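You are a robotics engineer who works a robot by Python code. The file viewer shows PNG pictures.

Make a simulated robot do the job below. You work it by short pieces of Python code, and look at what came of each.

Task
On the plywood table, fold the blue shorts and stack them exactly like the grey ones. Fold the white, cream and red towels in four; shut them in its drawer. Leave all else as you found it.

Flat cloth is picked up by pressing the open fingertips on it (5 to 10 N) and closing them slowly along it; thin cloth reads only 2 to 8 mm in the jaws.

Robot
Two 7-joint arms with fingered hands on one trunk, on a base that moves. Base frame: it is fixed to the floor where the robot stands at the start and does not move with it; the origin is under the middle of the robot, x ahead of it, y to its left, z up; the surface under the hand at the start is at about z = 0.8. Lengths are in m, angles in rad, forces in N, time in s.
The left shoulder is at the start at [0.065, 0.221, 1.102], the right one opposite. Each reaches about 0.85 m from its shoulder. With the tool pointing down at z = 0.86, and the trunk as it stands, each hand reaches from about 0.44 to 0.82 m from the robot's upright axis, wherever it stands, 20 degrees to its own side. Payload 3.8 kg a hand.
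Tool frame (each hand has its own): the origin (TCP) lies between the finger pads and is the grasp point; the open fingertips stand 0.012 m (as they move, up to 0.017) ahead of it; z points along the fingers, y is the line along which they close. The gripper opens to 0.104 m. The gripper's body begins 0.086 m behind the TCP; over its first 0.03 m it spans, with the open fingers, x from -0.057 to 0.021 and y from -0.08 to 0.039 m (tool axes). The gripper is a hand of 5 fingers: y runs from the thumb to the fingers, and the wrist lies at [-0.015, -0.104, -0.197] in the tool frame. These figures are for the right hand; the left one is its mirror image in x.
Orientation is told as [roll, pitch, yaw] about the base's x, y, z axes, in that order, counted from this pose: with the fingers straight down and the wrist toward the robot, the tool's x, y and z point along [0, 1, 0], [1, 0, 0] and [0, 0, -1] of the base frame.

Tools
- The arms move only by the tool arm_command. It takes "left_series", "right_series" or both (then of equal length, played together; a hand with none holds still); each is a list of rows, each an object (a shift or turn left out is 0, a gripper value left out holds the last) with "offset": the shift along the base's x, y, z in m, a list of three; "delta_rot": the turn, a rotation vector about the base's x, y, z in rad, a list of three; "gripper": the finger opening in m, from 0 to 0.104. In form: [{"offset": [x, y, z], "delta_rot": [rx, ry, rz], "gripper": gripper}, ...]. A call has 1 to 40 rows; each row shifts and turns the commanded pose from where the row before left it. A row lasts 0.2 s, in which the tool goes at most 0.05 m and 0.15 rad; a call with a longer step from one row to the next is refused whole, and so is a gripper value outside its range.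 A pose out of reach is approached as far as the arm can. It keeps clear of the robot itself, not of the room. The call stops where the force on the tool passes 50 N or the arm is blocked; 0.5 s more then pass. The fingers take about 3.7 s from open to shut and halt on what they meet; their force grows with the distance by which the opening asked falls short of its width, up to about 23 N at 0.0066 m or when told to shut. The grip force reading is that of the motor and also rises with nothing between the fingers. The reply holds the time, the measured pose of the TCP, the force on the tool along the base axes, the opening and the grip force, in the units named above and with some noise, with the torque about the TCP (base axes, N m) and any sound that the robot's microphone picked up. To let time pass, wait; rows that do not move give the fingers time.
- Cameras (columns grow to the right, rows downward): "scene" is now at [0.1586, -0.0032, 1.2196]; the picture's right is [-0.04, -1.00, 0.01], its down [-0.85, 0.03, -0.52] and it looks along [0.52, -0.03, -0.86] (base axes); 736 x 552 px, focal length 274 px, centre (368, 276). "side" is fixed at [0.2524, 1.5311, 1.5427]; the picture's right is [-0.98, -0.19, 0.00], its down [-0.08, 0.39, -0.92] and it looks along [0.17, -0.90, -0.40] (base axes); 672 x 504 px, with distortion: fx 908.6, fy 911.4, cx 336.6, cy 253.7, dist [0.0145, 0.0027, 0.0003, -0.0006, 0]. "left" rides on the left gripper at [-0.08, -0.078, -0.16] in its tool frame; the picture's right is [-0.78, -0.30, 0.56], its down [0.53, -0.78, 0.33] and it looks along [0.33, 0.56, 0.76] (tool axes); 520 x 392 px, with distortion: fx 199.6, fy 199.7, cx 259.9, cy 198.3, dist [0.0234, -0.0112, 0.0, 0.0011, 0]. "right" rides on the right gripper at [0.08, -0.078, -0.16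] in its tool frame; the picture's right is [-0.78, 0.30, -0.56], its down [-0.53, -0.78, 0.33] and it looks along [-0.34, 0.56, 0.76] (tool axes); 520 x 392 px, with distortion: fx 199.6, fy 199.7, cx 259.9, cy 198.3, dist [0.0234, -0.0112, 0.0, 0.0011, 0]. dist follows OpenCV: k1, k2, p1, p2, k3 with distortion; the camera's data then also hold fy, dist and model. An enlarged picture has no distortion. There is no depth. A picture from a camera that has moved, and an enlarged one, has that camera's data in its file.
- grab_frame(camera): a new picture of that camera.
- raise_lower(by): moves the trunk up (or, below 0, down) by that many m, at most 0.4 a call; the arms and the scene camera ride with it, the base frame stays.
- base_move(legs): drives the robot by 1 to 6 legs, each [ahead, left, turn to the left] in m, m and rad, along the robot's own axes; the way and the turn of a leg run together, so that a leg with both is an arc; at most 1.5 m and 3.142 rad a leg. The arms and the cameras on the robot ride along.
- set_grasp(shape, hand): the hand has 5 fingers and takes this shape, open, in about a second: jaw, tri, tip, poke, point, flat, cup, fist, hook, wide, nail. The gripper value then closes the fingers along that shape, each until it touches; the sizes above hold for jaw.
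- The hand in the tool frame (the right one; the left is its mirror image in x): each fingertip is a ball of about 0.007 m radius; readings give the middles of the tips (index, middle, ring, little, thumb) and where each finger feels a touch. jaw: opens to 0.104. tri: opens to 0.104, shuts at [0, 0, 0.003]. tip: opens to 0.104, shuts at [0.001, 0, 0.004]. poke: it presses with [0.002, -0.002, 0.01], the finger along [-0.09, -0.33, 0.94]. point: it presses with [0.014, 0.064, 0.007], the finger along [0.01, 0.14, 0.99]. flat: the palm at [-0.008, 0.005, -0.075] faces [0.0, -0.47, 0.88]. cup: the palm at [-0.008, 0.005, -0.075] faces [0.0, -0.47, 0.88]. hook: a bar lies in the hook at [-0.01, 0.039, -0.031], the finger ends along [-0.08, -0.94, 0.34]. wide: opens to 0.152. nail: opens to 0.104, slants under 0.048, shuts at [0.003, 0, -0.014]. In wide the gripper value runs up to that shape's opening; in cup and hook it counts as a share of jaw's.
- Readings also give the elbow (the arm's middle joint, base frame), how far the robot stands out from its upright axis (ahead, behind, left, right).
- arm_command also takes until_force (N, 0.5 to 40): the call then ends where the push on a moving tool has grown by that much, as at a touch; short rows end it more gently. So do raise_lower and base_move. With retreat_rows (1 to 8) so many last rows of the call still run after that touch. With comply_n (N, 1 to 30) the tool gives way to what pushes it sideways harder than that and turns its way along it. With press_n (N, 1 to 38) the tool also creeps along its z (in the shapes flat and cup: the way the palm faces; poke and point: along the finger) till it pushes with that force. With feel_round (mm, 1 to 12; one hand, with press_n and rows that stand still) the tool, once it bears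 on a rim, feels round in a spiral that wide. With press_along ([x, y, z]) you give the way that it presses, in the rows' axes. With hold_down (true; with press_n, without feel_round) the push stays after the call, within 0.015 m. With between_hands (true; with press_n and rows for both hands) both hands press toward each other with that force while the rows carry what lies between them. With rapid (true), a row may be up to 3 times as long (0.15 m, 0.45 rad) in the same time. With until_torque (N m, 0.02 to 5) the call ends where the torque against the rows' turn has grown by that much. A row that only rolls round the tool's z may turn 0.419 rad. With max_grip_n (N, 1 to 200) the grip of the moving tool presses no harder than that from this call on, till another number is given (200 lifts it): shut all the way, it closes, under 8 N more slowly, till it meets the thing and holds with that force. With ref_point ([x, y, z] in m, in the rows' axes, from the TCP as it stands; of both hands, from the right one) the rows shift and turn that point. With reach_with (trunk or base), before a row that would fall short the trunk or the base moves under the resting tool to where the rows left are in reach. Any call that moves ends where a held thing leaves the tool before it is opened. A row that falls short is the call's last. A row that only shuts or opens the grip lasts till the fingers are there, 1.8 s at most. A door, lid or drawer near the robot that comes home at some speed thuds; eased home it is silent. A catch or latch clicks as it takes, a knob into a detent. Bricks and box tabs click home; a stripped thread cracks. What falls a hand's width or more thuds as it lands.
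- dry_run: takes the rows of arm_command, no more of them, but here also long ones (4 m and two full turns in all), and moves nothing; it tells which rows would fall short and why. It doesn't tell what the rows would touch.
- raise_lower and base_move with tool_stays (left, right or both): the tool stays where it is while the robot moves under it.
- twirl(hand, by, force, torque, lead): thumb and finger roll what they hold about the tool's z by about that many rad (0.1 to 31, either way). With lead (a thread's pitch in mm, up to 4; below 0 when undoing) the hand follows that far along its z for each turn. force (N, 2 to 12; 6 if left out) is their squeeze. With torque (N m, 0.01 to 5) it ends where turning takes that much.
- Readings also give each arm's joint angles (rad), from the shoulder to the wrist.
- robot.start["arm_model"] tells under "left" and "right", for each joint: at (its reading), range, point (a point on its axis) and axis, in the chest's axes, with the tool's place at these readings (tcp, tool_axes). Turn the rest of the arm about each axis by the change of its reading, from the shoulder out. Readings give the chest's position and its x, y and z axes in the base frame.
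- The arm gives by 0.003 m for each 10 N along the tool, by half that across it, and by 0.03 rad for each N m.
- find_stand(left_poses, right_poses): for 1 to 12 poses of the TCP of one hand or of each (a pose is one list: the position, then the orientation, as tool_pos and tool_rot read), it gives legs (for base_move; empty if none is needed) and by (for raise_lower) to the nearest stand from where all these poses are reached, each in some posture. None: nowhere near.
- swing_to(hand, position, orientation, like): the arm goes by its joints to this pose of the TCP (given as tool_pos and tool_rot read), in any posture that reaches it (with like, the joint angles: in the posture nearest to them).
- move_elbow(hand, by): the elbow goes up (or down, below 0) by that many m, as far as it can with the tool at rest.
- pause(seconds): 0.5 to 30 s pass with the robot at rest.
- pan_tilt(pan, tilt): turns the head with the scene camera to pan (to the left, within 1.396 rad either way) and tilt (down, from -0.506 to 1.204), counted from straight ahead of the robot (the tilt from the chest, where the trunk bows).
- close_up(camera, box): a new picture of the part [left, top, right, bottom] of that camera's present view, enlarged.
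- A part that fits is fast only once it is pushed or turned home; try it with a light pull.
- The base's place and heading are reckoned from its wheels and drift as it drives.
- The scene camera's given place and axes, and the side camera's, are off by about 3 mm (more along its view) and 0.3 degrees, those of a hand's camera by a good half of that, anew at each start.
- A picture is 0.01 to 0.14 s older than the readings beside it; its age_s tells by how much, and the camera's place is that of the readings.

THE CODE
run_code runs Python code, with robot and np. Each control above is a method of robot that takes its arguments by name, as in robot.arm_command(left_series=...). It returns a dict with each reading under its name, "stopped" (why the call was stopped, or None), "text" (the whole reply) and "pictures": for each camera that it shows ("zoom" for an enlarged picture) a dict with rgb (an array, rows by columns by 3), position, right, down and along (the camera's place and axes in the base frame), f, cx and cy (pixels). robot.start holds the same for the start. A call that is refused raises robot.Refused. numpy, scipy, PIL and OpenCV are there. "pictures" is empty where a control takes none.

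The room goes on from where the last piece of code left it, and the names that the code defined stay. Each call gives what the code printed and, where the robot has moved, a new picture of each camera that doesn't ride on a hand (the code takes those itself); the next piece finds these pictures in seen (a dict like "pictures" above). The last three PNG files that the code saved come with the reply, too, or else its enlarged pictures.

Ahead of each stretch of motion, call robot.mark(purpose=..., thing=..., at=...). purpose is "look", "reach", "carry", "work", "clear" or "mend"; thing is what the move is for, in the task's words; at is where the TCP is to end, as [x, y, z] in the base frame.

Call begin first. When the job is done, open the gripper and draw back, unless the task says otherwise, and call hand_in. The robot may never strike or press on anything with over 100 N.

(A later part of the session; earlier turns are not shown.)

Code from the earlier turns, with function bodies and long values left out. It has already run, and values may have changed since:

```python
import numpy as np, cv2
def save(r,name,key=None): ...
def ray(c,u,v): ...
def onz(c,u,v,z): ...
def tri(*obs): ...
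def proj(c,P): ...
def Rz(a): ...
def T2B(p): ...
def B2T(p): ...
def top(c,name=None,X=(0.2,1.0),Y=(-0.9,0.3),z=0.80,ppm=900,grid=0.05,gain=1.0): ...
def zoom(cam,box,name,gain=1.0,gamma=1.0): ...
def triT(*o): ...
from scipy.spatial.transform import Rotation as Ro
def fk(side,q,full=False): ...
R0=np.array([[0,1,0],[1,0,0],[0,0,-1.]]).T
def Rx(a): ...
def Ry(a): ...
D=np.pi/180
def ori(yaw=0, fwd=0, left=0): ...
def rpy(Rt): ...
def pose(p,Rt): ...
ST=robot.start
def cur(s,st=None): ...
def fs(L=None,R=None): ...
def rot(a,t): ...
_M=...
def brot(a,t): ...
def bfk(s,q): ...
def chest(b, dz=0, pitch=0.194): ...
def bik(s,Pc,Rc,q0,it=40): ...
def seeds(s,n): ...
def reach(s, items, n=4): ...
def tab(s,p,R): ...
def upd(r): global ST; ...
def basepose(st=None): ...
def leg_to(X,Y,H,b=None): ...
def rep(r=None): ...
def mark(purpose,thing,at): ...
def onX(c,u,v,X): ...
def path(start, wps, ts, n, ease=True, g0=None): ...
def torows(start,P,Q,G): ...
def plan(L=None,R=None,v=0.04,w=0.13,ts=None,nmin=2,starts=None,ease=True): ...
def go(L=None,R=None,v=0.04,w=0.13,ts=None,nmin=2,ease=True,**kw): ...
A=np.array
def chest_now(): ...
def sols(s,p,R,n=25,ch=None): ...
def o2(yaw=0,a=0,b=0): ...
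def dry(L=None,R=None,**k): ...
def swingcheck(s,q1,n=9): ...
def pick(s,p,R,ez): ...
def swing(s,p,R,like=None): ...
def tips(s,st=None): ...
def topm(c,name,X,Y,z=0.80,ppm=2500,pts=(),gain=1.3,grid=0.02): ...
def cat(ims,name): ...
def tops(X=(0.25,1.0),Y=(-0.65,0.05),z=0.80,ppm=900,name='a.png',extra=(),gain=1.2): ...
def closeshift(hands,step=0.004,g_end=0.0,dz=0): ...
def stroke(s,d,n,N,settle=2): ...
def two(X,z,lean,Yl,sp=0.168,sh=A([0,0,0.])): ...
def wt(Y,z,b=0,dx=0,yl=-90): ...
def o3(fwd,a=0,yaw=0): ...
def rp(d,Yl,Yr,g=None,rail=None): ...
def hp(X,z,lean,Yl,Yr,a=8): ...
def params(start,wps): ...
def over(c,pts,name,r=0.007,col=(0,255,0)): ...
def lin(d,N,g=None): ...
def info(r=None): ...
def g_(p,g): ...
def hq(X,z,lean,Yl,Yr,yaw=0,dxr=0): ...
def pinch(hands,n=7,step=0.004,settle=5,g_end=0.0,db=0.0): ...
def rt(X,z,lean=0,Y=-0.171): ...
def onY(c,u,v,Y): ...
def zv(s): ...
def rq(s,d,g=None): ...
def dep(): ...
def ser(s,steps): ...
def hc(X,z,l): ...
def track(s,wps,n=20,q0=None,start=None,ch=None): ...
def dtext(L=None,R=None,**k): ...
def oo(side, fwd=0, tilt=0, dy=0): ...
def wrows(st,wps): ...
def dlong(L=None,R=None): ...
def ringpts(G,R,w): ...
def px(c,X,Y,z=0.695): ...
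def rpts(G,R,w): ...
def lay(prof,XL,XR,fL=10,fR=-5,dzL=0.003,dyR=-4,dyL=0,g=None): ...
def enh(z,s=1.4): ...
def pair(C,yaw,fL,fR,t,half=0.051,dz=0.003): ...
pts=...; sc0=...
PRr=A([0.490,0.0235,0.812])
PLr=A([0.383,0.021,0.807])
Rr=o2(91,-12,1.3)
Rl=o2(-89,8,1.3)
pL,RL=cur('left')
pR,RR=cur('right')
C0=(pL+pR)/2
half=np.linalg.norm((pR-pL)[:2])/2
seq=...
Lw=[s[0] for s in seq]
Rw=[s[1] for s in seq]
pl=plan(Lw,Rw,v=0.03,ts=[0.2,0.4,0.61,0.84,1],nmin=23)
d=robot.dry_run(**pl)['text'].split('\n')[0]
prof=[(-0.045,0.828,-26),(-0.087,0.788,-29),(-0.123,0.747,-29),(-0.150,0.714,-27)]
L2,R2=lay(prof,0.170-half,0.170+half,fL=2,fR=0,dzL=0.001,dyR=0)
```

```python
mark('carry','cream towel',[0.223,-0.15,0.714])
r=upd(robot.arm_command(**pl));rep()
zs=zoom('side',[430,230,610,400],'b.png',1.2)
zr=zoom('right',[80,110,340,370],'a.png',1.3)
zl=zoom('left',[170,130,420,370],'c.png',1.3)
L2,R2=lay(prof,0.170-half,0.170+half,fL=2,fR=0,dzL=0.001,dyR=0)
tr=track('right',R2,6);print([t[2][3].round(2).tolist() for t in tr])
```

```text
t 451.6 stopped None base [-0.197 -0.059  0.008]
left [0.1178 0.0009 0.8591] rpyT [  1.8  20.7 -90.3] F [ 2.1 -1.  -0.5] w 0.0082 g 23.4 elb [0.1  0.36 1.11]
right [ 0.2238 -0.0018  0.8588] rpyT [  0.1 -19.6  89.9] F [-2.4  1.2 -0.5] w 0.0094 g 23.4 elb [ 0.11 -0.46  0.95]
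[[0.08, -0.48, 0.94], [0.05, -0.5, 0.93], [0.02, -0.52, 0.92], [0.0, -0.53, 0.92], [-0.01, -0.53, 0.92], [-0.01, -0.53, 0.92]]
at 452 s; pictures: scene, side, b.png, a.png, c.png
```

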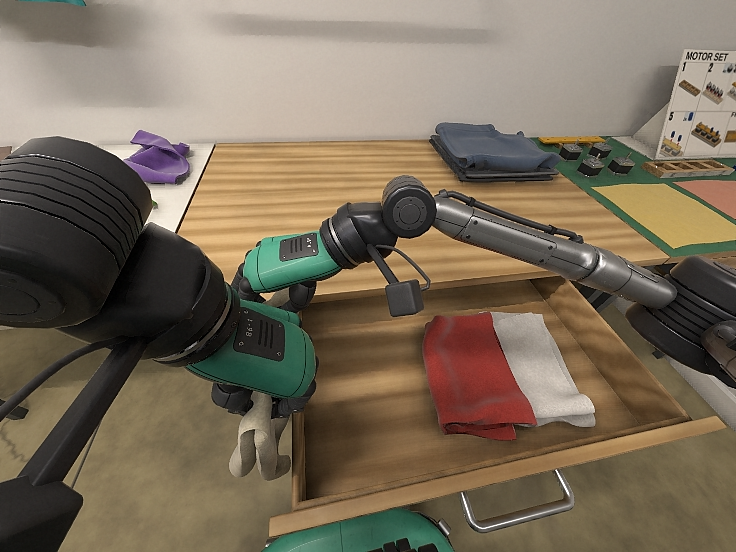

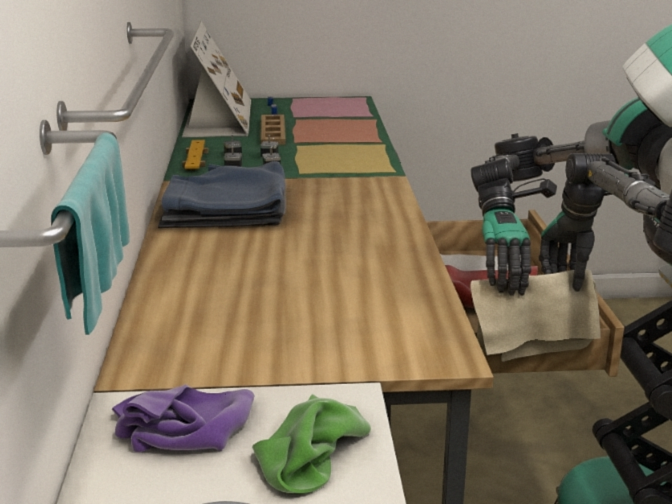

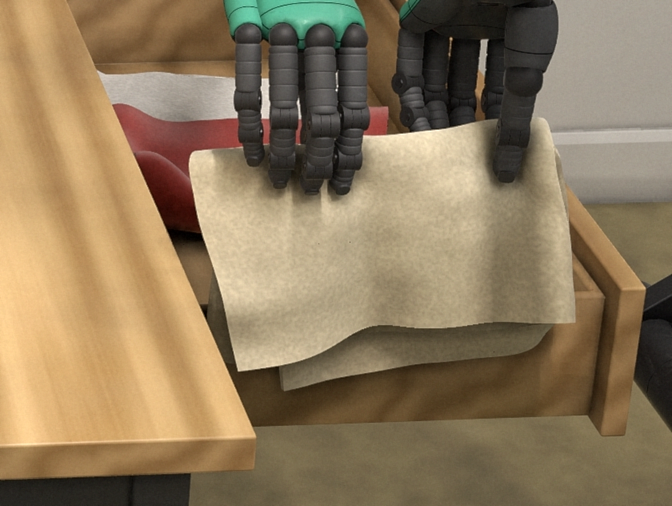

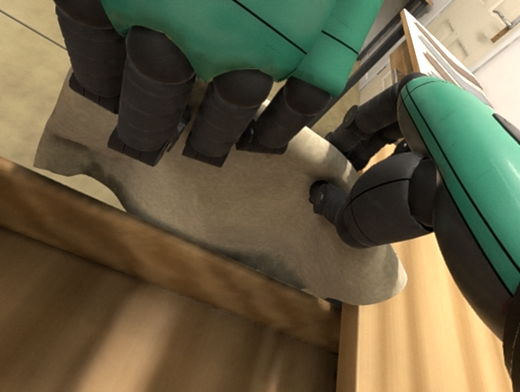

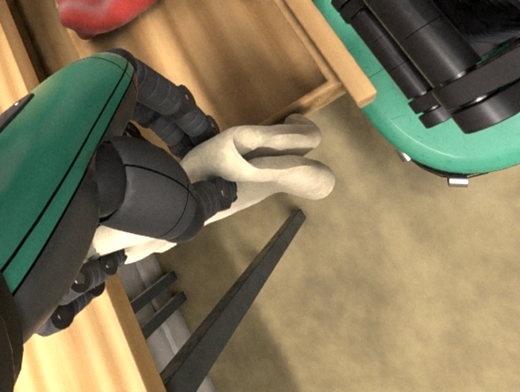

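```python
prof=[(-0.045,0.828,-26),(-0.087,0.788,-29),(-0.122,0.748,-29),(-0.148,0.715,-27)]
Lw,Rw=lay(prof,0.113,0.217,fL=2,fR=0,dzL=0.001,dyR=0)
pl=plan(Lw,Rw,v=0.016,w=0.08)
d=robot.dry_run(**pl)['text'].split('\n')[0];print(d,len(pl['left_series']))
if 'every' in d:
    r=upd(robot.arm_command(**pl));rep()
    zr=zoom('right',[60,110,340,370],'b.png',1.4)
    zl=zoom('left',[170,130,470,390],'c.png',1.4)
    zc=zoom('scene',[280,330,480,510],'x.png',1.4)
    cat([topm(c,None,(0.03,0.33),(-0.26,0.0),0.70,1900,gain=1.5) for c in (zr,zc,zl)],'a.png')
```

```text
every row is in reach 16
t 455.5 stopped None base [-0.197 -0.059  0.007]
left [ 0.1132 -0.1484  0.7161] rpyT [  2.3  26.9 -89.7] F [ 0.2 -0.9 -0.5] w 0.0082 g 22.6 elb [0.19 0.15 1.07]
right [ 0.2182 -0.1478  0.7151] rpyT [  0.2 -26.9  90.1] F [-0.7  0.8  0. ] w 0.0094 g 23.3 elb [-0.01 -0.53  0.92]
at 456 s; pictures: scene, side, c.png, x.png, a.png
```

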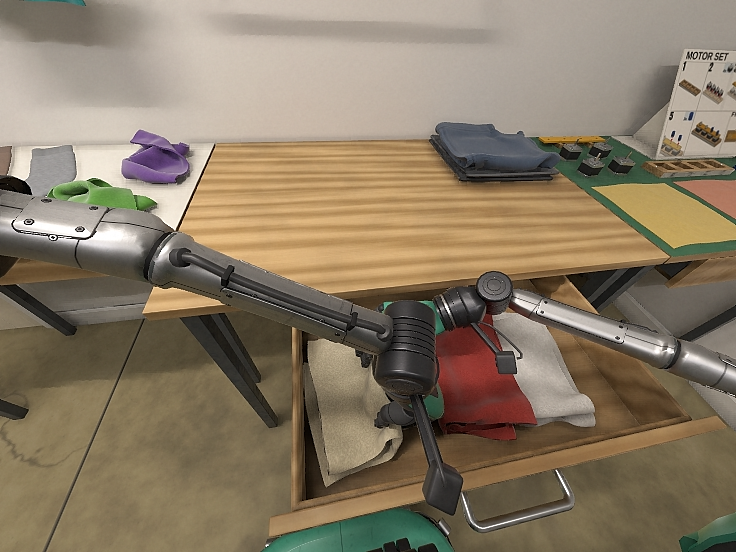

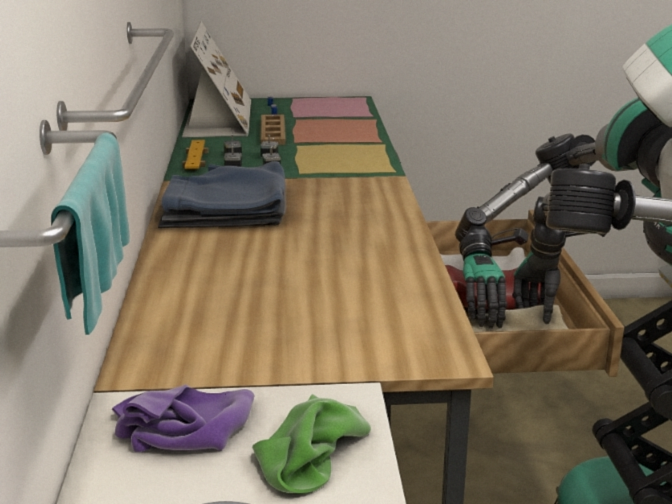

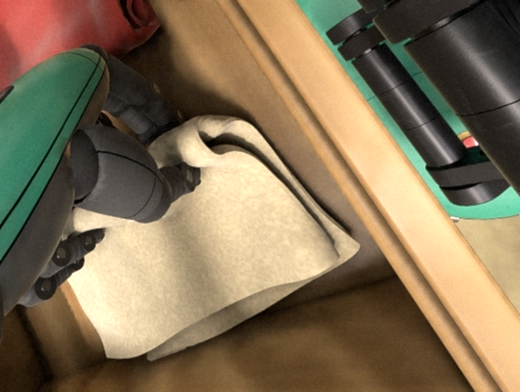

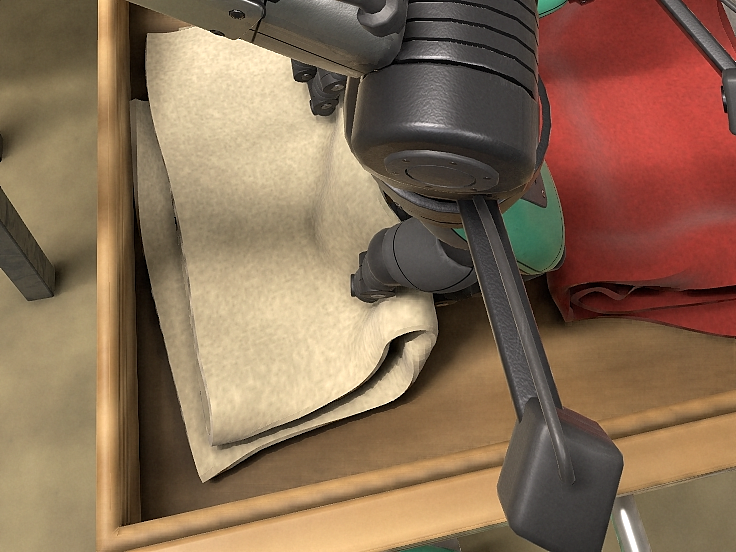

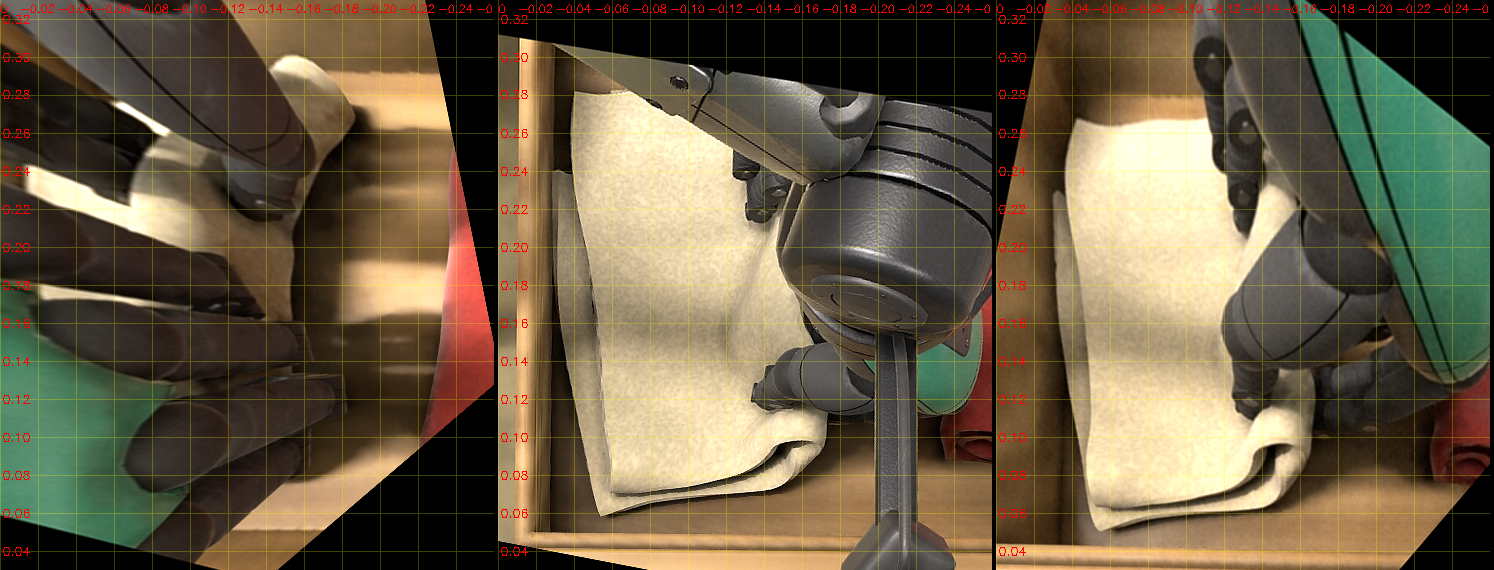

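```python
mark('clear','cream towel',[0.217,-0.21,0.84])
prof=[(-0.169,0.715,-24,0.034),(-0.19,0.722,-20,0.038),(-0.203,0.744,-16,0.042),(-0.21,0.785,-10,0.045),(-0.212,0.84,-3,0.045)]
Lw,Rw=lay(prof,0.113,0.217,fL=2,fR=0,dzL=0.001,dyR=0)
pl=plan(Lw,Rw,v=0.022,ts=[0.36,0.53,0.68,0.83,1.0],nmin=17,ease=False)
d=robot.dry_run(**pl)['text'].split('\n')[0];print(d)
if 'every' in d:
    r=upd(robot.arm_command(**pl));rep()
    zr=zoom('right',[60,110,360,392],'b.png',1.4)
    zl=zoom('left',[170,100,500,392],'c.png',1.4)
    zc=robot.close_up(camera='scene',box=[280,300,540,510])['pictures']['zoom']
    cat([topm(c,None,(0.03,0.33),(-0.30,0.0),0.705,1600,gain=1.5) for c in (zr,zc,zl)],'a.png')
```

```text
every row is in reach
t 459.5 stopped None base [-0.197 -0.059  0.007]
left [ 0.1128 -0.2116  0.842 ] rpyT [  2.    3.2 -90. ] F [-0.1  0.  -0.3] w 0.0437 g 0.2 elb [0.18 0.2  1.09]
right [ 0.2173 -0.2123  0.8406] rpyT [-0.4 -3.1 90.2] F [-0.8  0.4 -0.1] w 0.0437 g 0.1 elb [-0.01 -0.55  0.99]
at 460 s; pictures: scene, side, b.png, c.png, a.png
```

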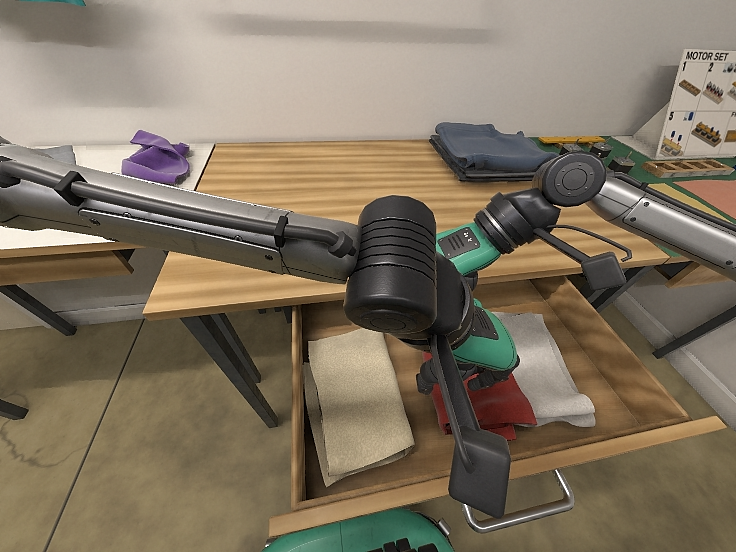

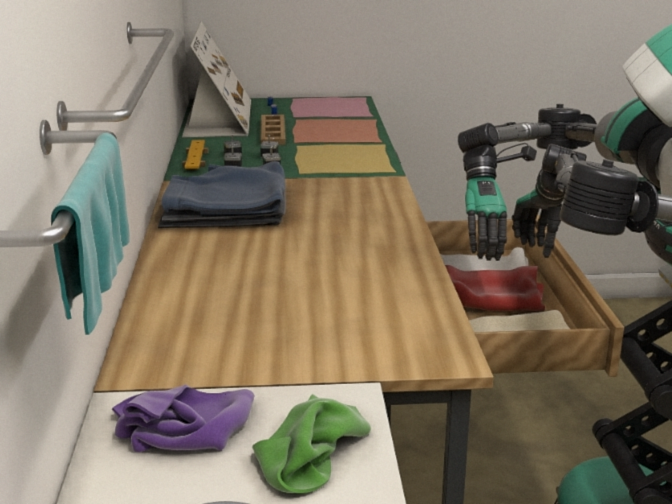

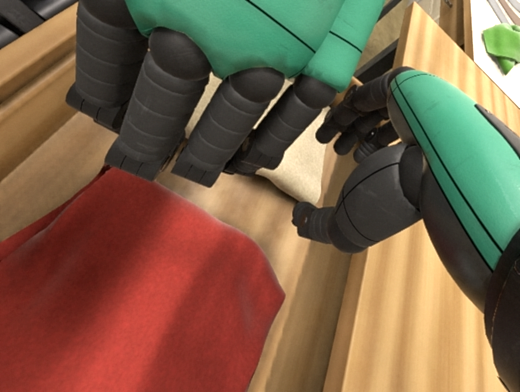

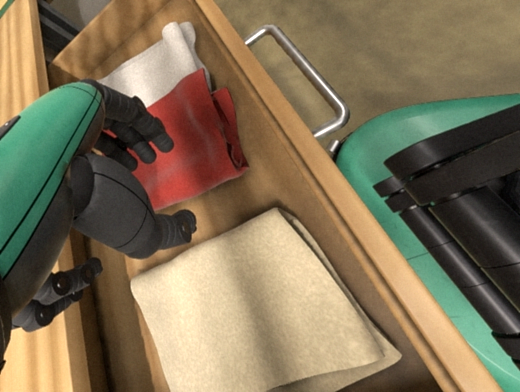

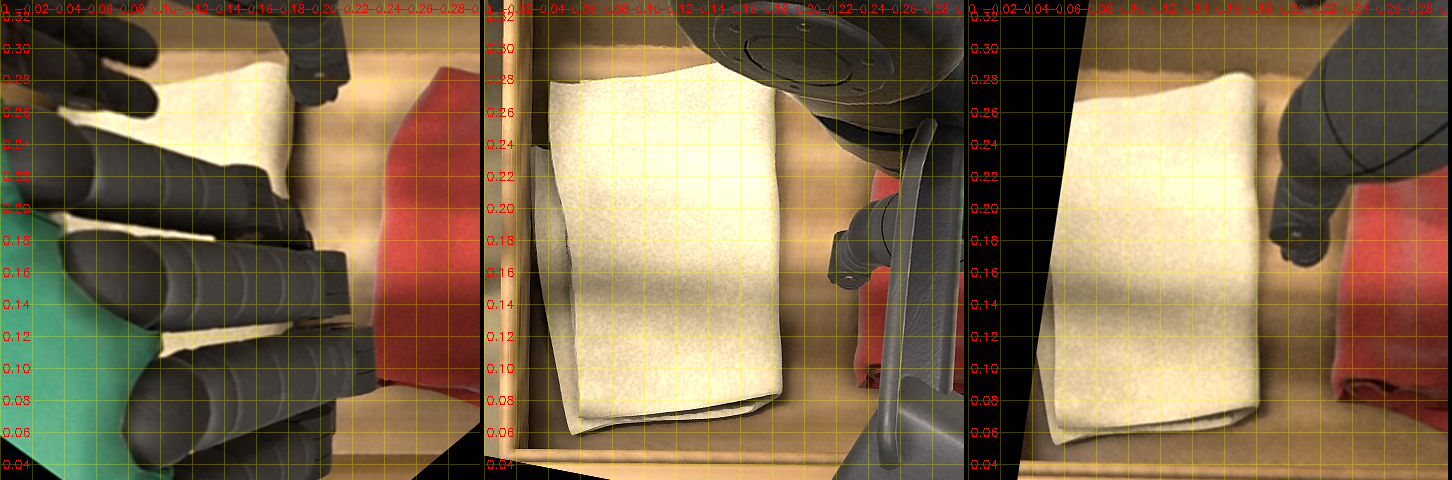

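```python
z4=zoom('side',[435,245,565,342],'b.png',1.7,0.85)
z1=zoom('right',[130,230,290,392],'a.png',1.8,0.9)
lc2=zoom('left',[220,130,360,260],'c.png',1.7,0.9)
```

```text
at 460 s; pictures: b.png, a.png, c.png
```

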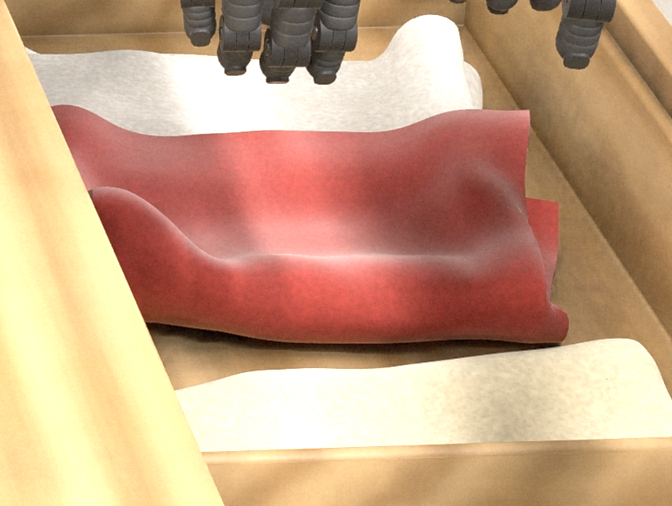

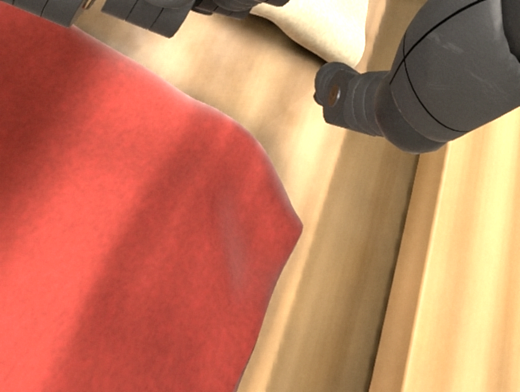

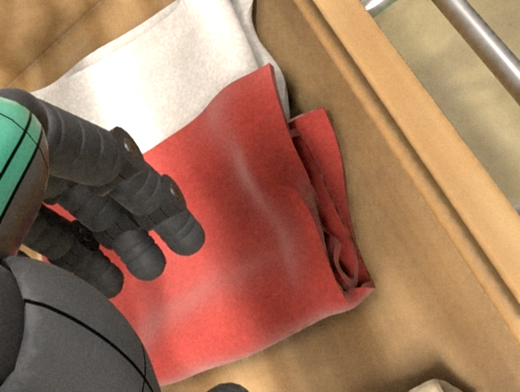

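```python
Lw=[(A([0.135,-0.12,0.88]),o2(-85,2,0),0.055),(A([0.19,0.02,0.915]),o2(-74,0,0),0.065),(A([0.24,0.13,0.925]),o2(-62,0,0),0.07)]
Rb=oo('right',17,4,0)
Rw=[(A([0.228,-0.26,0.82]),oo('right',7,0),0.03),(A([0.243,-0.315,0.782]),oo('right',14,3),0.014),(A([0.25,-0.322,0.752]),Rb,0.008)]
pl=plan(Lw,Rw,v=0.04,ts=[0.33,0.72,1])
d=robot.dry_run(**pl)['text'].split('\n')[0];print(d)
if 'every' in d:
    mark('reach','red towel',Rw[-1][0])
    r=upd(robot.arm_command(**pl));rep();print(tips('right'))
    z3=zoom('scene',[405,280,525,370],'b.png',1.4)
    z4=zoom('side',[435,235,565,332],'c.png',1.6,0.85)
    z1=zoom('right',[130,130,330,330],'a.png',1.7,0.9)
```

```text
every row is in reach
t 462.8 stopped None base [-0.197 -0.059  0.007]
left [0.2398 0.1302 0.9243] rpyT [ -0.1  -0.1 -62.2] F [-0.4 -0.2 -0.5] w 0.0706 g 0.1 elb [-0.03  0.45  1.05]
right [ 0.2498 -0.322   0.7513] rpyT [-16.5   3.9  90.1] F [-0.3  0.6  0.2] w 0.0074 g 0.0 elb [-0.07 -0.57  1.02]
[[ 0.244 -0.311  0.744]
 [ 0.261 -0.312  0.75 ]
 [ 0.277 -0.309  0.758]
 [ 0.288 -0.307  0.774]
 [ 0.25  -0.332  0.75 ]]
at 463 s; pictures: scene, side, b.png, c.png, a.png
```

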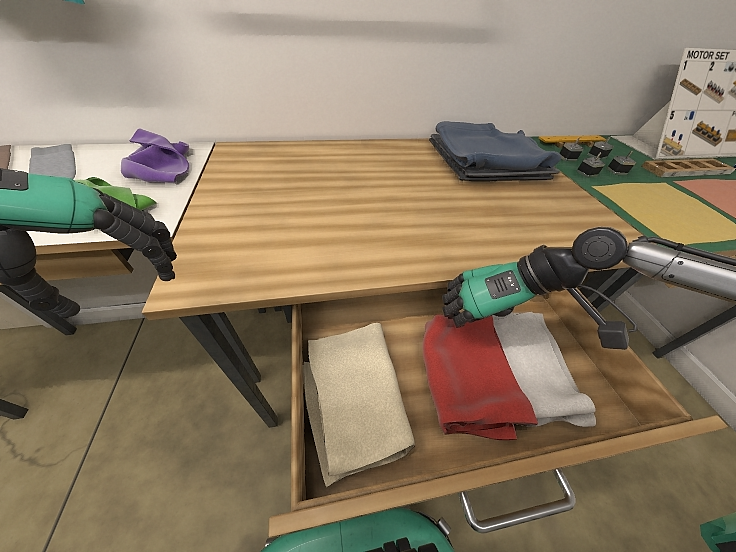

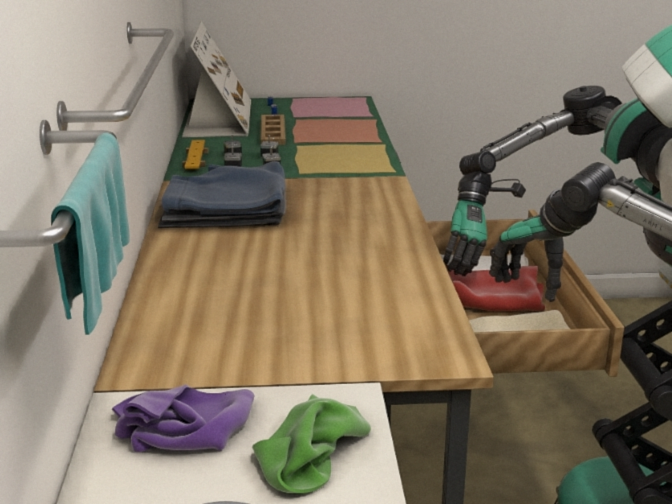

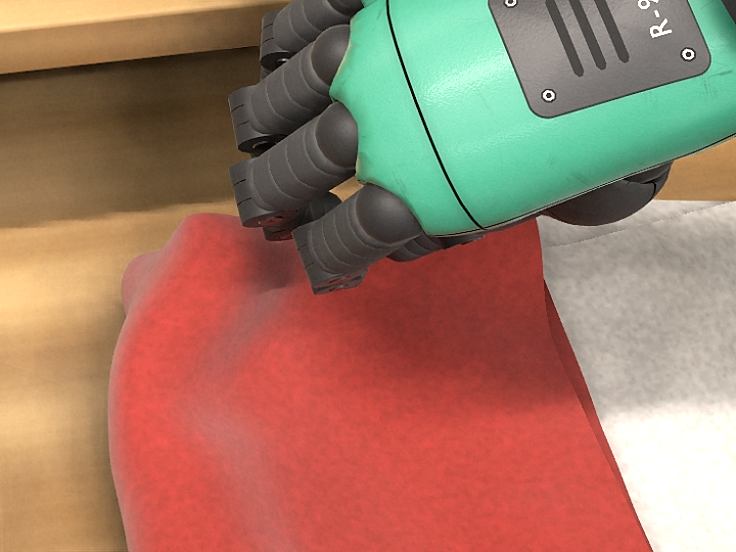

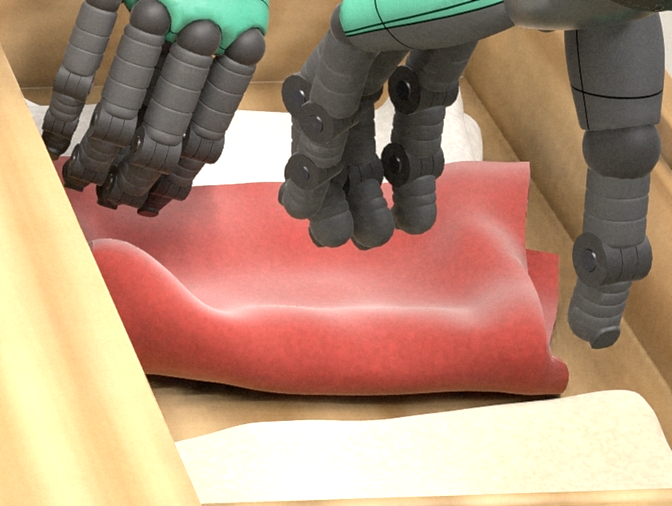

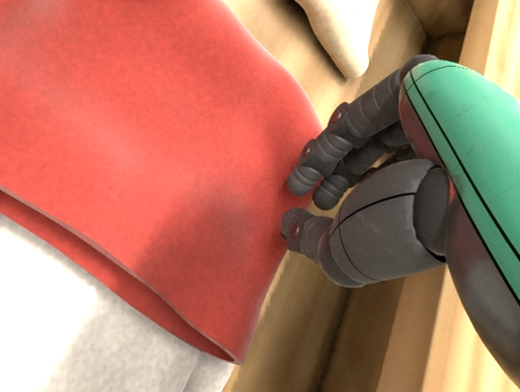

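```python
Rb=oo('right',15,6,0)
Rw=[(A([0.251,-0.308,0.731]),Rb),(A([0.251,-0.27,0.722]),Rb),(A([0.251,-0.243,0.722]),Rb),(A([0.24,-0.236,0.775]),oo('right',15,3,0))]
pl=plan(None,Rw,v=0.016,ts=[0.2,0.5,0.72,1])
mark('work','red towel',Rw[-2][0])
r=upd(robot.arm_command(**pl));rep()
z3=zoom('scene',[400,290,620,455],'b.png',1.3)
z4=zoom('side',[435,235,565,332],'c.png',1.6,0.85)
z1=zoom('right',[40,130,330,392],'a.png',1.7,0.9)
```

```text
t 465.9 stopped None base [-0.197 -0.059  0.007]
left [0.2396 0.1301 0.9244] rpyT [ -0.   -0.1 -62.2] F [-0.2  0.1 -0.2] w 0.0706 g 0.1 elb [-0.03  0.45  1.05]
right [ 0.2392 -0.2362  0.7757] rpyT [-15.1   3.1  89.7] F [-0.5  0.5  0.2] w 0.0086 g 0.1 elb [-0.03 -0.56  0.99]
at 466 s; pictures: scene, side, b.png, c.png, a.png
```

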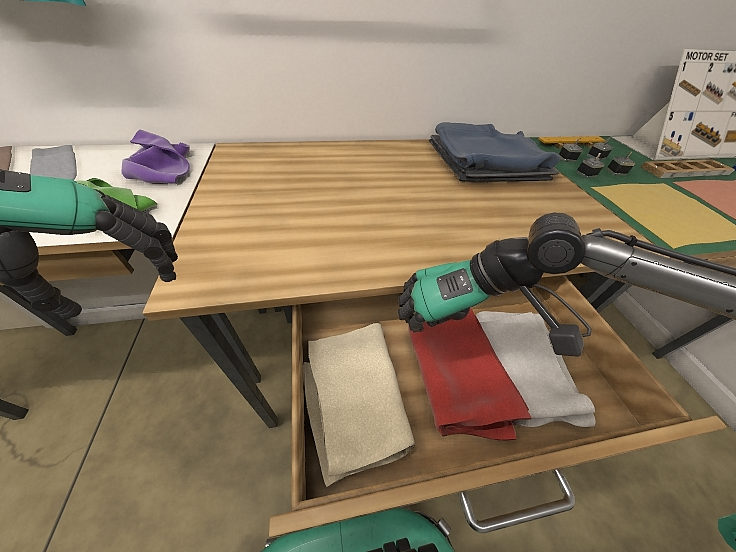

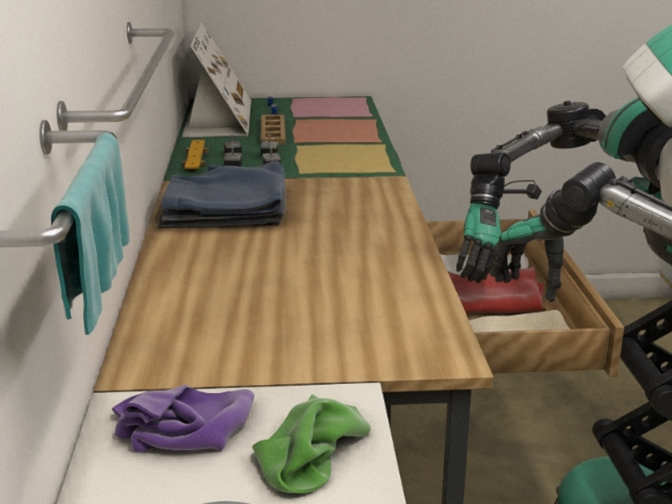

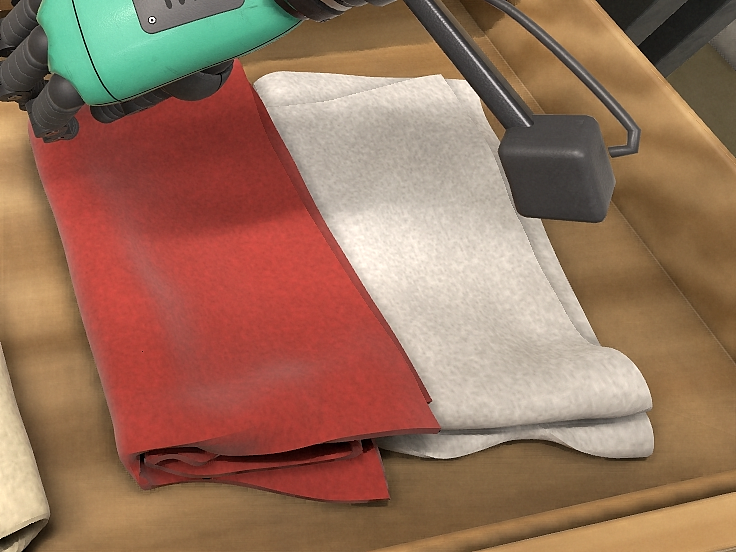

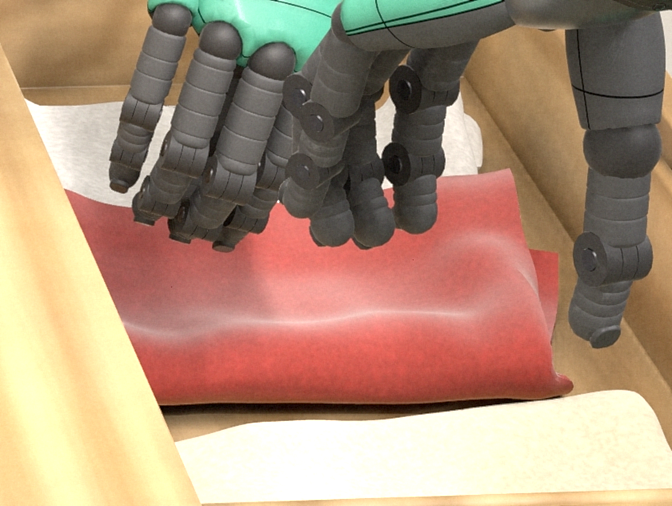

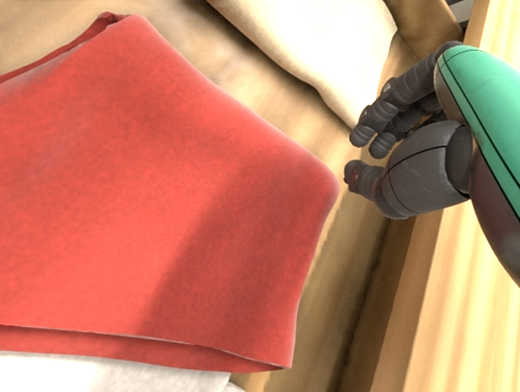

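```python
rg=_M['right'][5]
def pushpath(Y,f0,f1,yaw,a,z=0.725):
    O=lambda f:Ry(-f*D)@Rx(a*D)@Rz(yaw*D)@R0
    return [(A([0.2,-0.30,0.84]),o3(15,a*0.3,70)),(A([0.06,Y+0.03,0.85]),Ry(-f0*0.8*D)@Rx(a*D)@Rz((yaw+20)*D)@R0),(A([-0.015,Y,0.81]),O(f0)),(A([-0.018,Y,z+0.01]),O(f0)),(A([0.003,Y,z]),O(f0)),(A([0.15,Y,z]),O((f0+f1)/2)),(A([0.29,Y,z]),O(f1))]
res=[]
for Y in (-0.45,-0.50):
  for f0 in (15,25,35):
    for yaw in (0,25,50):
      for a in (0,15):
        w=pushpath(Y,f0,45,yaw,a);tr=track('right',w,30)
        q=A([t[0] for t in tr]);e=max(t[1] for t in tr);mg=np.minimum(q-rg[:,0],rg[:,1]-q)
        res.append((round(mg.min(),2),int(mg.min(0).argmin())+1,round(e,4),Y,f0,yaw,a,round(min(t[2][3][2] for t in tr),2)))
for x in sorted(res,reverse=True)[:14]: print(x)
```

```text
(np.float64(0.03), 2, np.float64(0.3098), -0.45, 25, 0, 0, np.float64(0.86))
(np.float64(0.03), 2, np.float64(0.3012), -0.45, 35, 0, 0, np.float64(0.86))
(np.float64(0.03), 2, np.float64(0.2788), -0.5, 25, 0, 0, np.float64(0.87))
(np.float64(0.03), 2, np.float64(0.2758), -0.5, 35, 0, 0, np.float64(0.87))
(np.float64(0.03), 2, np.float64(0.231), -0.45, 35, 25, 0, np.float64(0.9))
(np.float64(0.03), 2, np.float64(0.228), -0.5, 15, 0, 0, np.float64(0.87))
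(np.float64(0.03), 2, np.float64(0.2236), -0.45, 35, 0, 15, np.float64(0.88))
(np.float64(0.03), 2, np.float64(0.2232), -0.45, 25, 25, 0, np.float64(0.9))
(np.float64(0.03), 2, np.float64(0.2215), -0.45, 25, 0, 15, np.float64(0.88))
(np.float64(0.03), 2, np.float64(0.2011), -0.5, 35, 25, 0, np.float64(0.91))
(np.float64(0.03), 2, np.float64(0.2), -0.45, 15, 0, 15, np.float64(0.88))
(np.float64(0.03), 2, np.float64(0.1948), -0.5, 35, 0, 15, np.float64(0.88))
(np.float64(0.03), 2, np.float64(0.1935), -0.5, 25, 25, 0, np.float64(0.91))
(np.float64(0.03), 2, np.float64(0.1859), -0.5, 25, 0, 15, np.float64(0.88))
at 466 s; pictures: none, as the robot has not moved
```

```python
c0,CR0=chest_now()
def chest_at(dz):
    k=dz/0.178;pitch=0.284+(0.071-0.284)*k
    return c0+A([-0.059*k,0,dz]),Rz(0.007)@Ry(pitch)
print(np.abs(chest_at(0)[1]-CR0).max())
hand=A([[0.006,0.007,0.004],[-0.011,0.007,0.004],[0,-0.008,0.003],[-0.027,0.008,0]])
rest=A([[-0.042,0.01,-0.012],[-0.05,0.025,-0.04],[-0.051,0.033,-0.085],[0.006,0.017,-0.015],[-0.027,0.018,-0.017],[0.006,0.025,-0.04],[-0.028,0.025,-0.04],[0.014,0.033,-0.085]])
def pp2(Y,O0,O1,z=0.725):
    return [(A([0.18,-0.31,0.85]),Ro.from_matrix([cur('right')[1],O0]).mean([0.7,0.3]).as_matrix()),(A([0.05,Y+0.02,0.855]),Ro.from_matrix([cur('right')[1],O0]).mean([0.2,0.8]).as_matrix()),(A([-0.012,Y,0.81]),O0),(A([-0.015,Y,z+0.012]),O0),(A([0.004,Y,z]),O0),(A([0.15,Y,z]),Ro.from_matrix([O0,O1]).mean().as_matrix()),(A([0.29,Y,z]),O1)]
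res=[]
for dz in (0,0.09,0.17):
  ch=chest_at(dz)
  # posture after riding up with the trunk
  qs=A(ST['right_joint angles'])[None];p_,R_=cur('right')
  for k in np.linspace(0,dz,5):
      c_,CR_=chest_at(k);qs,e,_=bik('right',(CR_.T@(p_+A([0,0,min(k,0.07)])-c_))[None],(CR_.T@R_)[None],qs,30)
  for Y in (-0.45,-0.53):
    for f in (25,35,45):
      for yaw in (30,60,90):
        for t in (0,-20):
          O=Rx(-t*D)@o3(f,0,yaw);O1=Rx(-t*D)@o3(45,0,yaw)
          lead=(hand@O.T)[:,0].max()-(rest@O.T)[:,0].max()
          tr=track('right',pp2(Y,O,O1),20,q0=qs[0],start=(p_+A([0,0,min(dz,0.07)]),R_),ch=ch)
          q=A([x[0] for x in tr]);e=max(x[1] for x in tr);mg=np.minimum(q-rg[:,0],rg[:,1]-q)
          if e<0.004: res.append((round(float(mg.min()),2),int(mg.min(0).argmin())+1,dz,Y,f,yaw,t,round(float(lead),3),round(float(min(x[2][3][2] for x in tr)),2)))
for dz in (0,0.09,0.17):
    for x in sorted([r_ for r_ in res if r_[2]==dz],reverse=True)[:10]: print(x)
```

```text
0.004554177900605619
at 466 s; pictures: none, as the robot has not moved
```

```python
print(ST['right_joint angles'])
for dz in (0,0.17):
  for Y,f,yaw,t in [(-0.5,30,0,0),(-0.5,30,45,0),(-0.5,35,90,-20),(-0.5,20,90,-20),(-0.55,35,60,-20)]:
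    O=Rx(-t*D)@o3(f,0,yaw)
    q,W=sols('right',A([0.0,Y,0.725]),O,40,ch=chest_at(dz))
    mg=np.minimum(q-rg[:,0],rg[:,1]-q).min(1) if len(q) else []
    print(dz,Y,f,yaw,t,len(q),'lead',round((hand@O.T)[:,0].max()-(rest@O.T)[:,0].max(),3))
    for i in np.argsort(-A(mg))[:40:14]: print('    ',q[i].round(2),W[i][3].round(2),round(mg[i],2))
for Y,f,yaw,t in [(-0.5,30,45,0),(-0.5,35,90,-20),(-0.55,35,60,-20)]:
    O=Rx(-t*D)@o3(f,0,yaw);O1=Rx(-t*D)@o3(45,0,yaw)
    print(Y,f,yaw,t);dtext(None,pp2(Y,O,O1),v=0.05,w=0.15)
```

```text
[1.119, 1.372, -0.997, 2.272, 1.621, -0.946, -0.88]
0 -0.5 30 0 0 92 lead 0.001
     [ 0.35  2.13 -1.91  2.28  1.43  1.37 -0.17] [-0.12 -0.54  1.16] 0.23
     [-0.76 -0.27  1.15  2.28  1.95 -1.03 -1.37] [-0.35 -0.23  0.88] 0.13
     [-0.5  -0.36  1.33  2.28  1.78 -1.26 -1.29] [-0.3  -0.2   0.83] 0.04
0 -0.5 30 45 0 102 lead -0.004
     [-0.75  0.04  1.19  2.13  2.   -1.4  -1.87] [-0.35 -0.32  0.88] 0.38
     [-0.56 -0.03  1.28  2.13  1.87 -1.58 -1.81] [-0.32 -0.3   0.83] 0.37
     [-0.42 -0.07  1.35  2.13  1.78 -1.7  -1.78] [-0.29 -0.29  0.81] 0.31
0 -0.5 35 90 -20 113 lead -0.005
     [ 0.3   2.11 -1.58  1.86  0.48  1.37 -0.49] [-0.11 -0.54  1.16] 0.45
     [ 0.81  2.15 -1.84  1.86  0.21  1.28 -0.25] [-0.18 -0.54  1.15] 0.42
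     [-0.74  0.38  1.1   1.86  2.15 -1.75 -2.36] [-0.32 -0.41  0.89] 0.25
0 -0.5 20 90 -20 116 lead -0.01
     [ 0.52  2.14 -1.55  1.85  0.16  1.27 -0.04] [-0.13 -0.54  1.16] 0.42
     [ 0.2   2.16 -1.39  1.85  0.34  1.31 -0.19] [-0.09 -0.54  1.17] 0.41
     [-0.24  2.23 -1.21  1.85  0.6   1.42 -0.41] [-0.02 -0.53  1.17] 0.33
0 -0.55 35 60 -20 112 lead -0.005
     [ 0.85  2.05 -2.    1.66  0.54  1.46  0.01] [-0.17 -0.55  1.12] 0.52
     [-0.75  0.4   1.11  1.66  2.34 -1.62 -2.07] [-0.32 -0.42  0.89] 0.39
     [-0.67  0.36  1.15  1.66  2.26 -1.67 -2.02] [-0.31 -0.41  0.87] 0.33
0.17 -0.5 30 0 0 78 lead 0.001
     [-0.07  1.52 -1.51  1.77  1.66  1.26 -0.27] [-0.16 -0.57  1.17] 0.74
     [-0.72 -0.1   0.82  1.77  1.93 -0.83 -1.76] [-0.36 -0.27  0.99] 0.31
     [ 0.47 -0.27  2.06  1.77  0.84 -1.87 -1.95] [-0.06 -0.23  0.94] 0.13
0.17 -0.5 30 45 0 84 lead -0.004
     [-0.1   1.61 -1.39  1.66  1.1   1.04 -0.47] [-0.16 -0.57  1.19] 0.85
     [-0.43 -0.03  1.07  1.66  1.51 -1.5  -2.16] [-0.29 -0.3   0.95] 0.37
     [ 0.15  1.61 -1.63  1.66 -2.05 -1.04  2.68] [-0.16 -0.57  1.19] 0.32
0.17 -0.5 35 90 -20 106 lead -0.005
     [-0.31  1.49 -0.98  1.32  0.37  1.22 -0.36] [-0.16 -0.57  1.16] 0.78
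     [-0.48  1.48 -0.79  1.32  0.34  1.22 -0.34] [-0.17 -0.57  1.16] 0.68
     [-0.57  0.49  0.68  1.32  1.9  -1.62 -2.69] [-0.29 -0.43  1.  ] 0.31
0.17 -0.5 20 90 -20 97 lead -0.01
     [-0.3   1.51 -0.86  1.32  0.07  1.17  0.02] [-0.15 -0.57  1.17] 0.83
     [ 0.52  1.52 -1.73  1.32  0.15  1.18 -0.02] [-0.14 -0.57  1.17] 0.83
     [-0.67  0.8   0.42  1.32  2.11 -1.48 -2.54] [-0.27 -0.5   1.05] 0.46
0.17 -0.55 35 60 -20 96 lead -0.005
     [-0.51  1.3  -0.71  1.05  0.5   1.41  0.05] [-0.19 -0.56  1.12] 0.6
     [-0.58  0.6   0.6   1.05  2.28 -1.52 -2.47] [-0.28 -0.46  1.01] 0.48
     [-0.71  1.18 -0.31  1.05  0.26  1.36  0.16] [-0.22 -0.55  1.11] 0.44
-0.5 30 45 0
right hand would fall short: row 5, 6, 9, 10, 11, 12 (row 5: joint 4 at its end (1 is at the shoulder); short by 0.01 m and 0.017 rad; another posture of the arm reaches the last pose; with reach_with the robot looks for a place from which the rows are in reach)
-0.5 35 90 -20
every row is in reach
-0.55 35 60 -20
every row is in reach
at 466 s; pictures: scene, side
```

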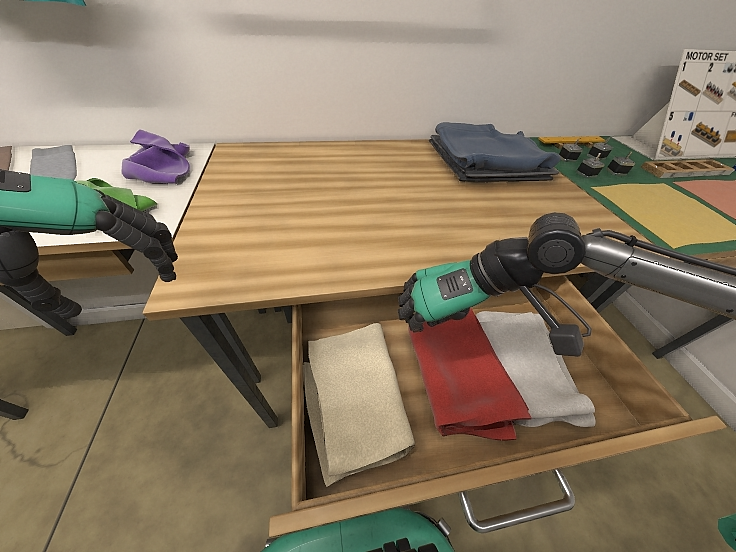

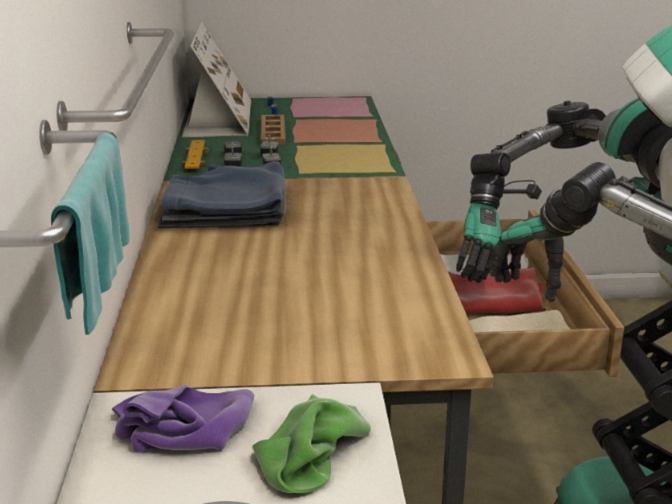

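```python
for Y,f,yaw,t in [(-0.48,50,70,-20),(-0.5,50,70,-20),(-0.5,45,70,-20),(-0.5,55,80,-10),(-0.47,50,90,-15),(-0.52,48,55,-25)]:
    O=Rx(-t*D)@o3(f,0,yaw)
    print(Y,f,yaw,t,'tips X',(hand@O.T)[:,0].round(3),'rest',(rest@O.T)[:,0].max().round(3),'wrist',(O@A([-0.015,-0.104,-0.197])).round(2),'cam',(O@A([0.08,-0.078,-0.16])).round(2))
    dtext(None,pp2(Y,O,O),v=0.05,w=0.15)
```

```text
-0.48 50 70 -20 tips X [0.001 0.011 0.001 0.018] rest 0.018 wrist [-0.16 -0.13  0.07] cam [-0.19 -0.05  0.01]
every row is in reach
-0.5 50 70 -20 tips X [0.001 0.011 0.001 0.018] rest 0.018 wrist [-0.16 -0.13  0.07] cam [-0.19 -0.05  0.01]
every row is in reach
-0.5 45 70 -20 tips X [0.001 0.012 0.    0.02 ] rest 0.022 wrist [-0.15 -0.14  0.08] cam [-0.19 -0.06  0.02]
every row is in reach
-0.5 55 80 -10 tips X [0.001 0.01  0.002 0.016] rest 0.015 wrist [-0.16 -0.12  0.09] cam [-0.18 -0.06  0.  ]
right hand would fall short: row 5, 9, 10, 11, 12 (row 5: joint 4 at its end (1 is at the shoulder); short by 0.02 m and 0.052 rad; another posture of the arm reaches the last pose; with reach_with the robot looks for a place from which the rows are in reach)
-0.47 50 90 -15 tips X [-0.001  0.01   0.002  0.017] rest 0.018 wrist [-0.14 -0.14  0.11] cam [-0.17 -0.09  0.02]
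every row is in reach
-0.52 48 55 -25 tips X [ 0.002  0.012 -0.001  0.018] rest 0.018 wrist [-0.18 -0.13  0.05] cam [-0.19 -0.03  0.02]
every row is in reach
at 466 s; pictures: scene, side
```

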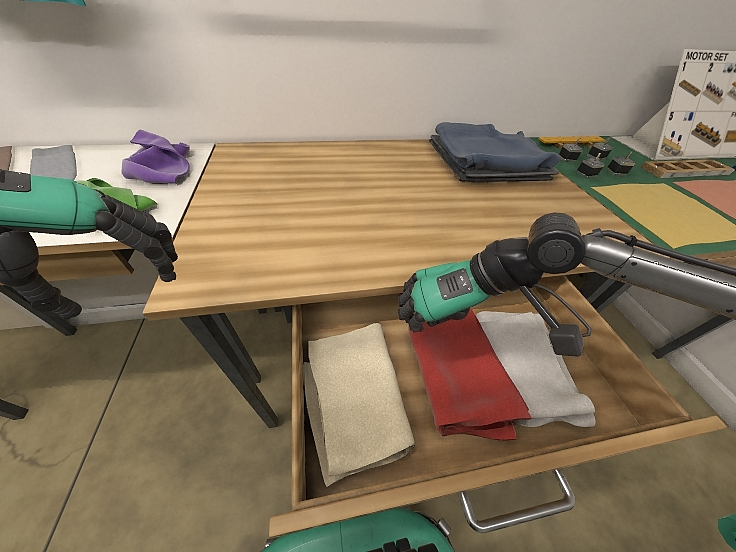

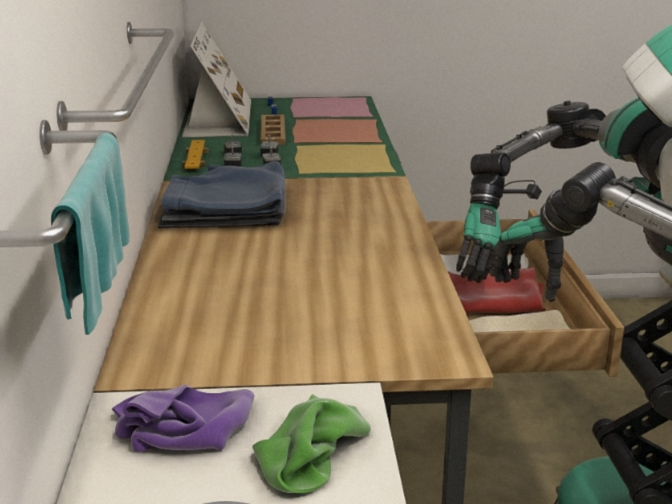

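```python
O=Rx(20*D)@o3(50,0,70);Y=-0.5
Rn=cur('right')[1];mix=lambda k:Ro.from_matrix([Rn,O]).mean([1-k,k]).as_matrix()
W1=[(A([0.19,-0.31,0.835]),mix(0.25),0.004),(A([0.06,-0.47,0.845]),mix(0.75),0.0035),(A([-0.02,Y,0.80]),O,0.0035),(A([-0.026,Y,0.73]),O,0.0035),(A([-0.018,Y,0.705]),O,0.0035)]
pl=plan(None,W1,v=0.04,w=0.11)
pushrows=lin([0.298,0,0],12)
d=robot.dry_run(right_series=pl['right_series']+pushrows)['text'].split('\n')[0];print(d,len(pl['right_series']))
if 'every' in d:
    mark('reach','drawer',W1[-1][0])
    r=upd(robot.arm_command(**pl));rep();print(r['right_joint angles'],tips('right'))
    zc=zoom('scene',[280,270,700,552],'b.png',1.25)
    topm(zc,'a.png',(0.02,0.33),(-0.58,-0.01),0.707,2000,gain=1.25)
    z4=zoom('side',[420,200,640,380],'c.png',1.4)
```

```text
right hand would fall short: row 11, 12, 13, 14, 28, 29, 30 (row 11: joint 2, 5 at its end (1 is at the shoulder); short by 0.031 m and 0.087 rad; another posture of the arm reaches the last pose; with reach_with the robot looks for a place from which the rows are in reach) 18
at 466 s; pictures: scene, side
```

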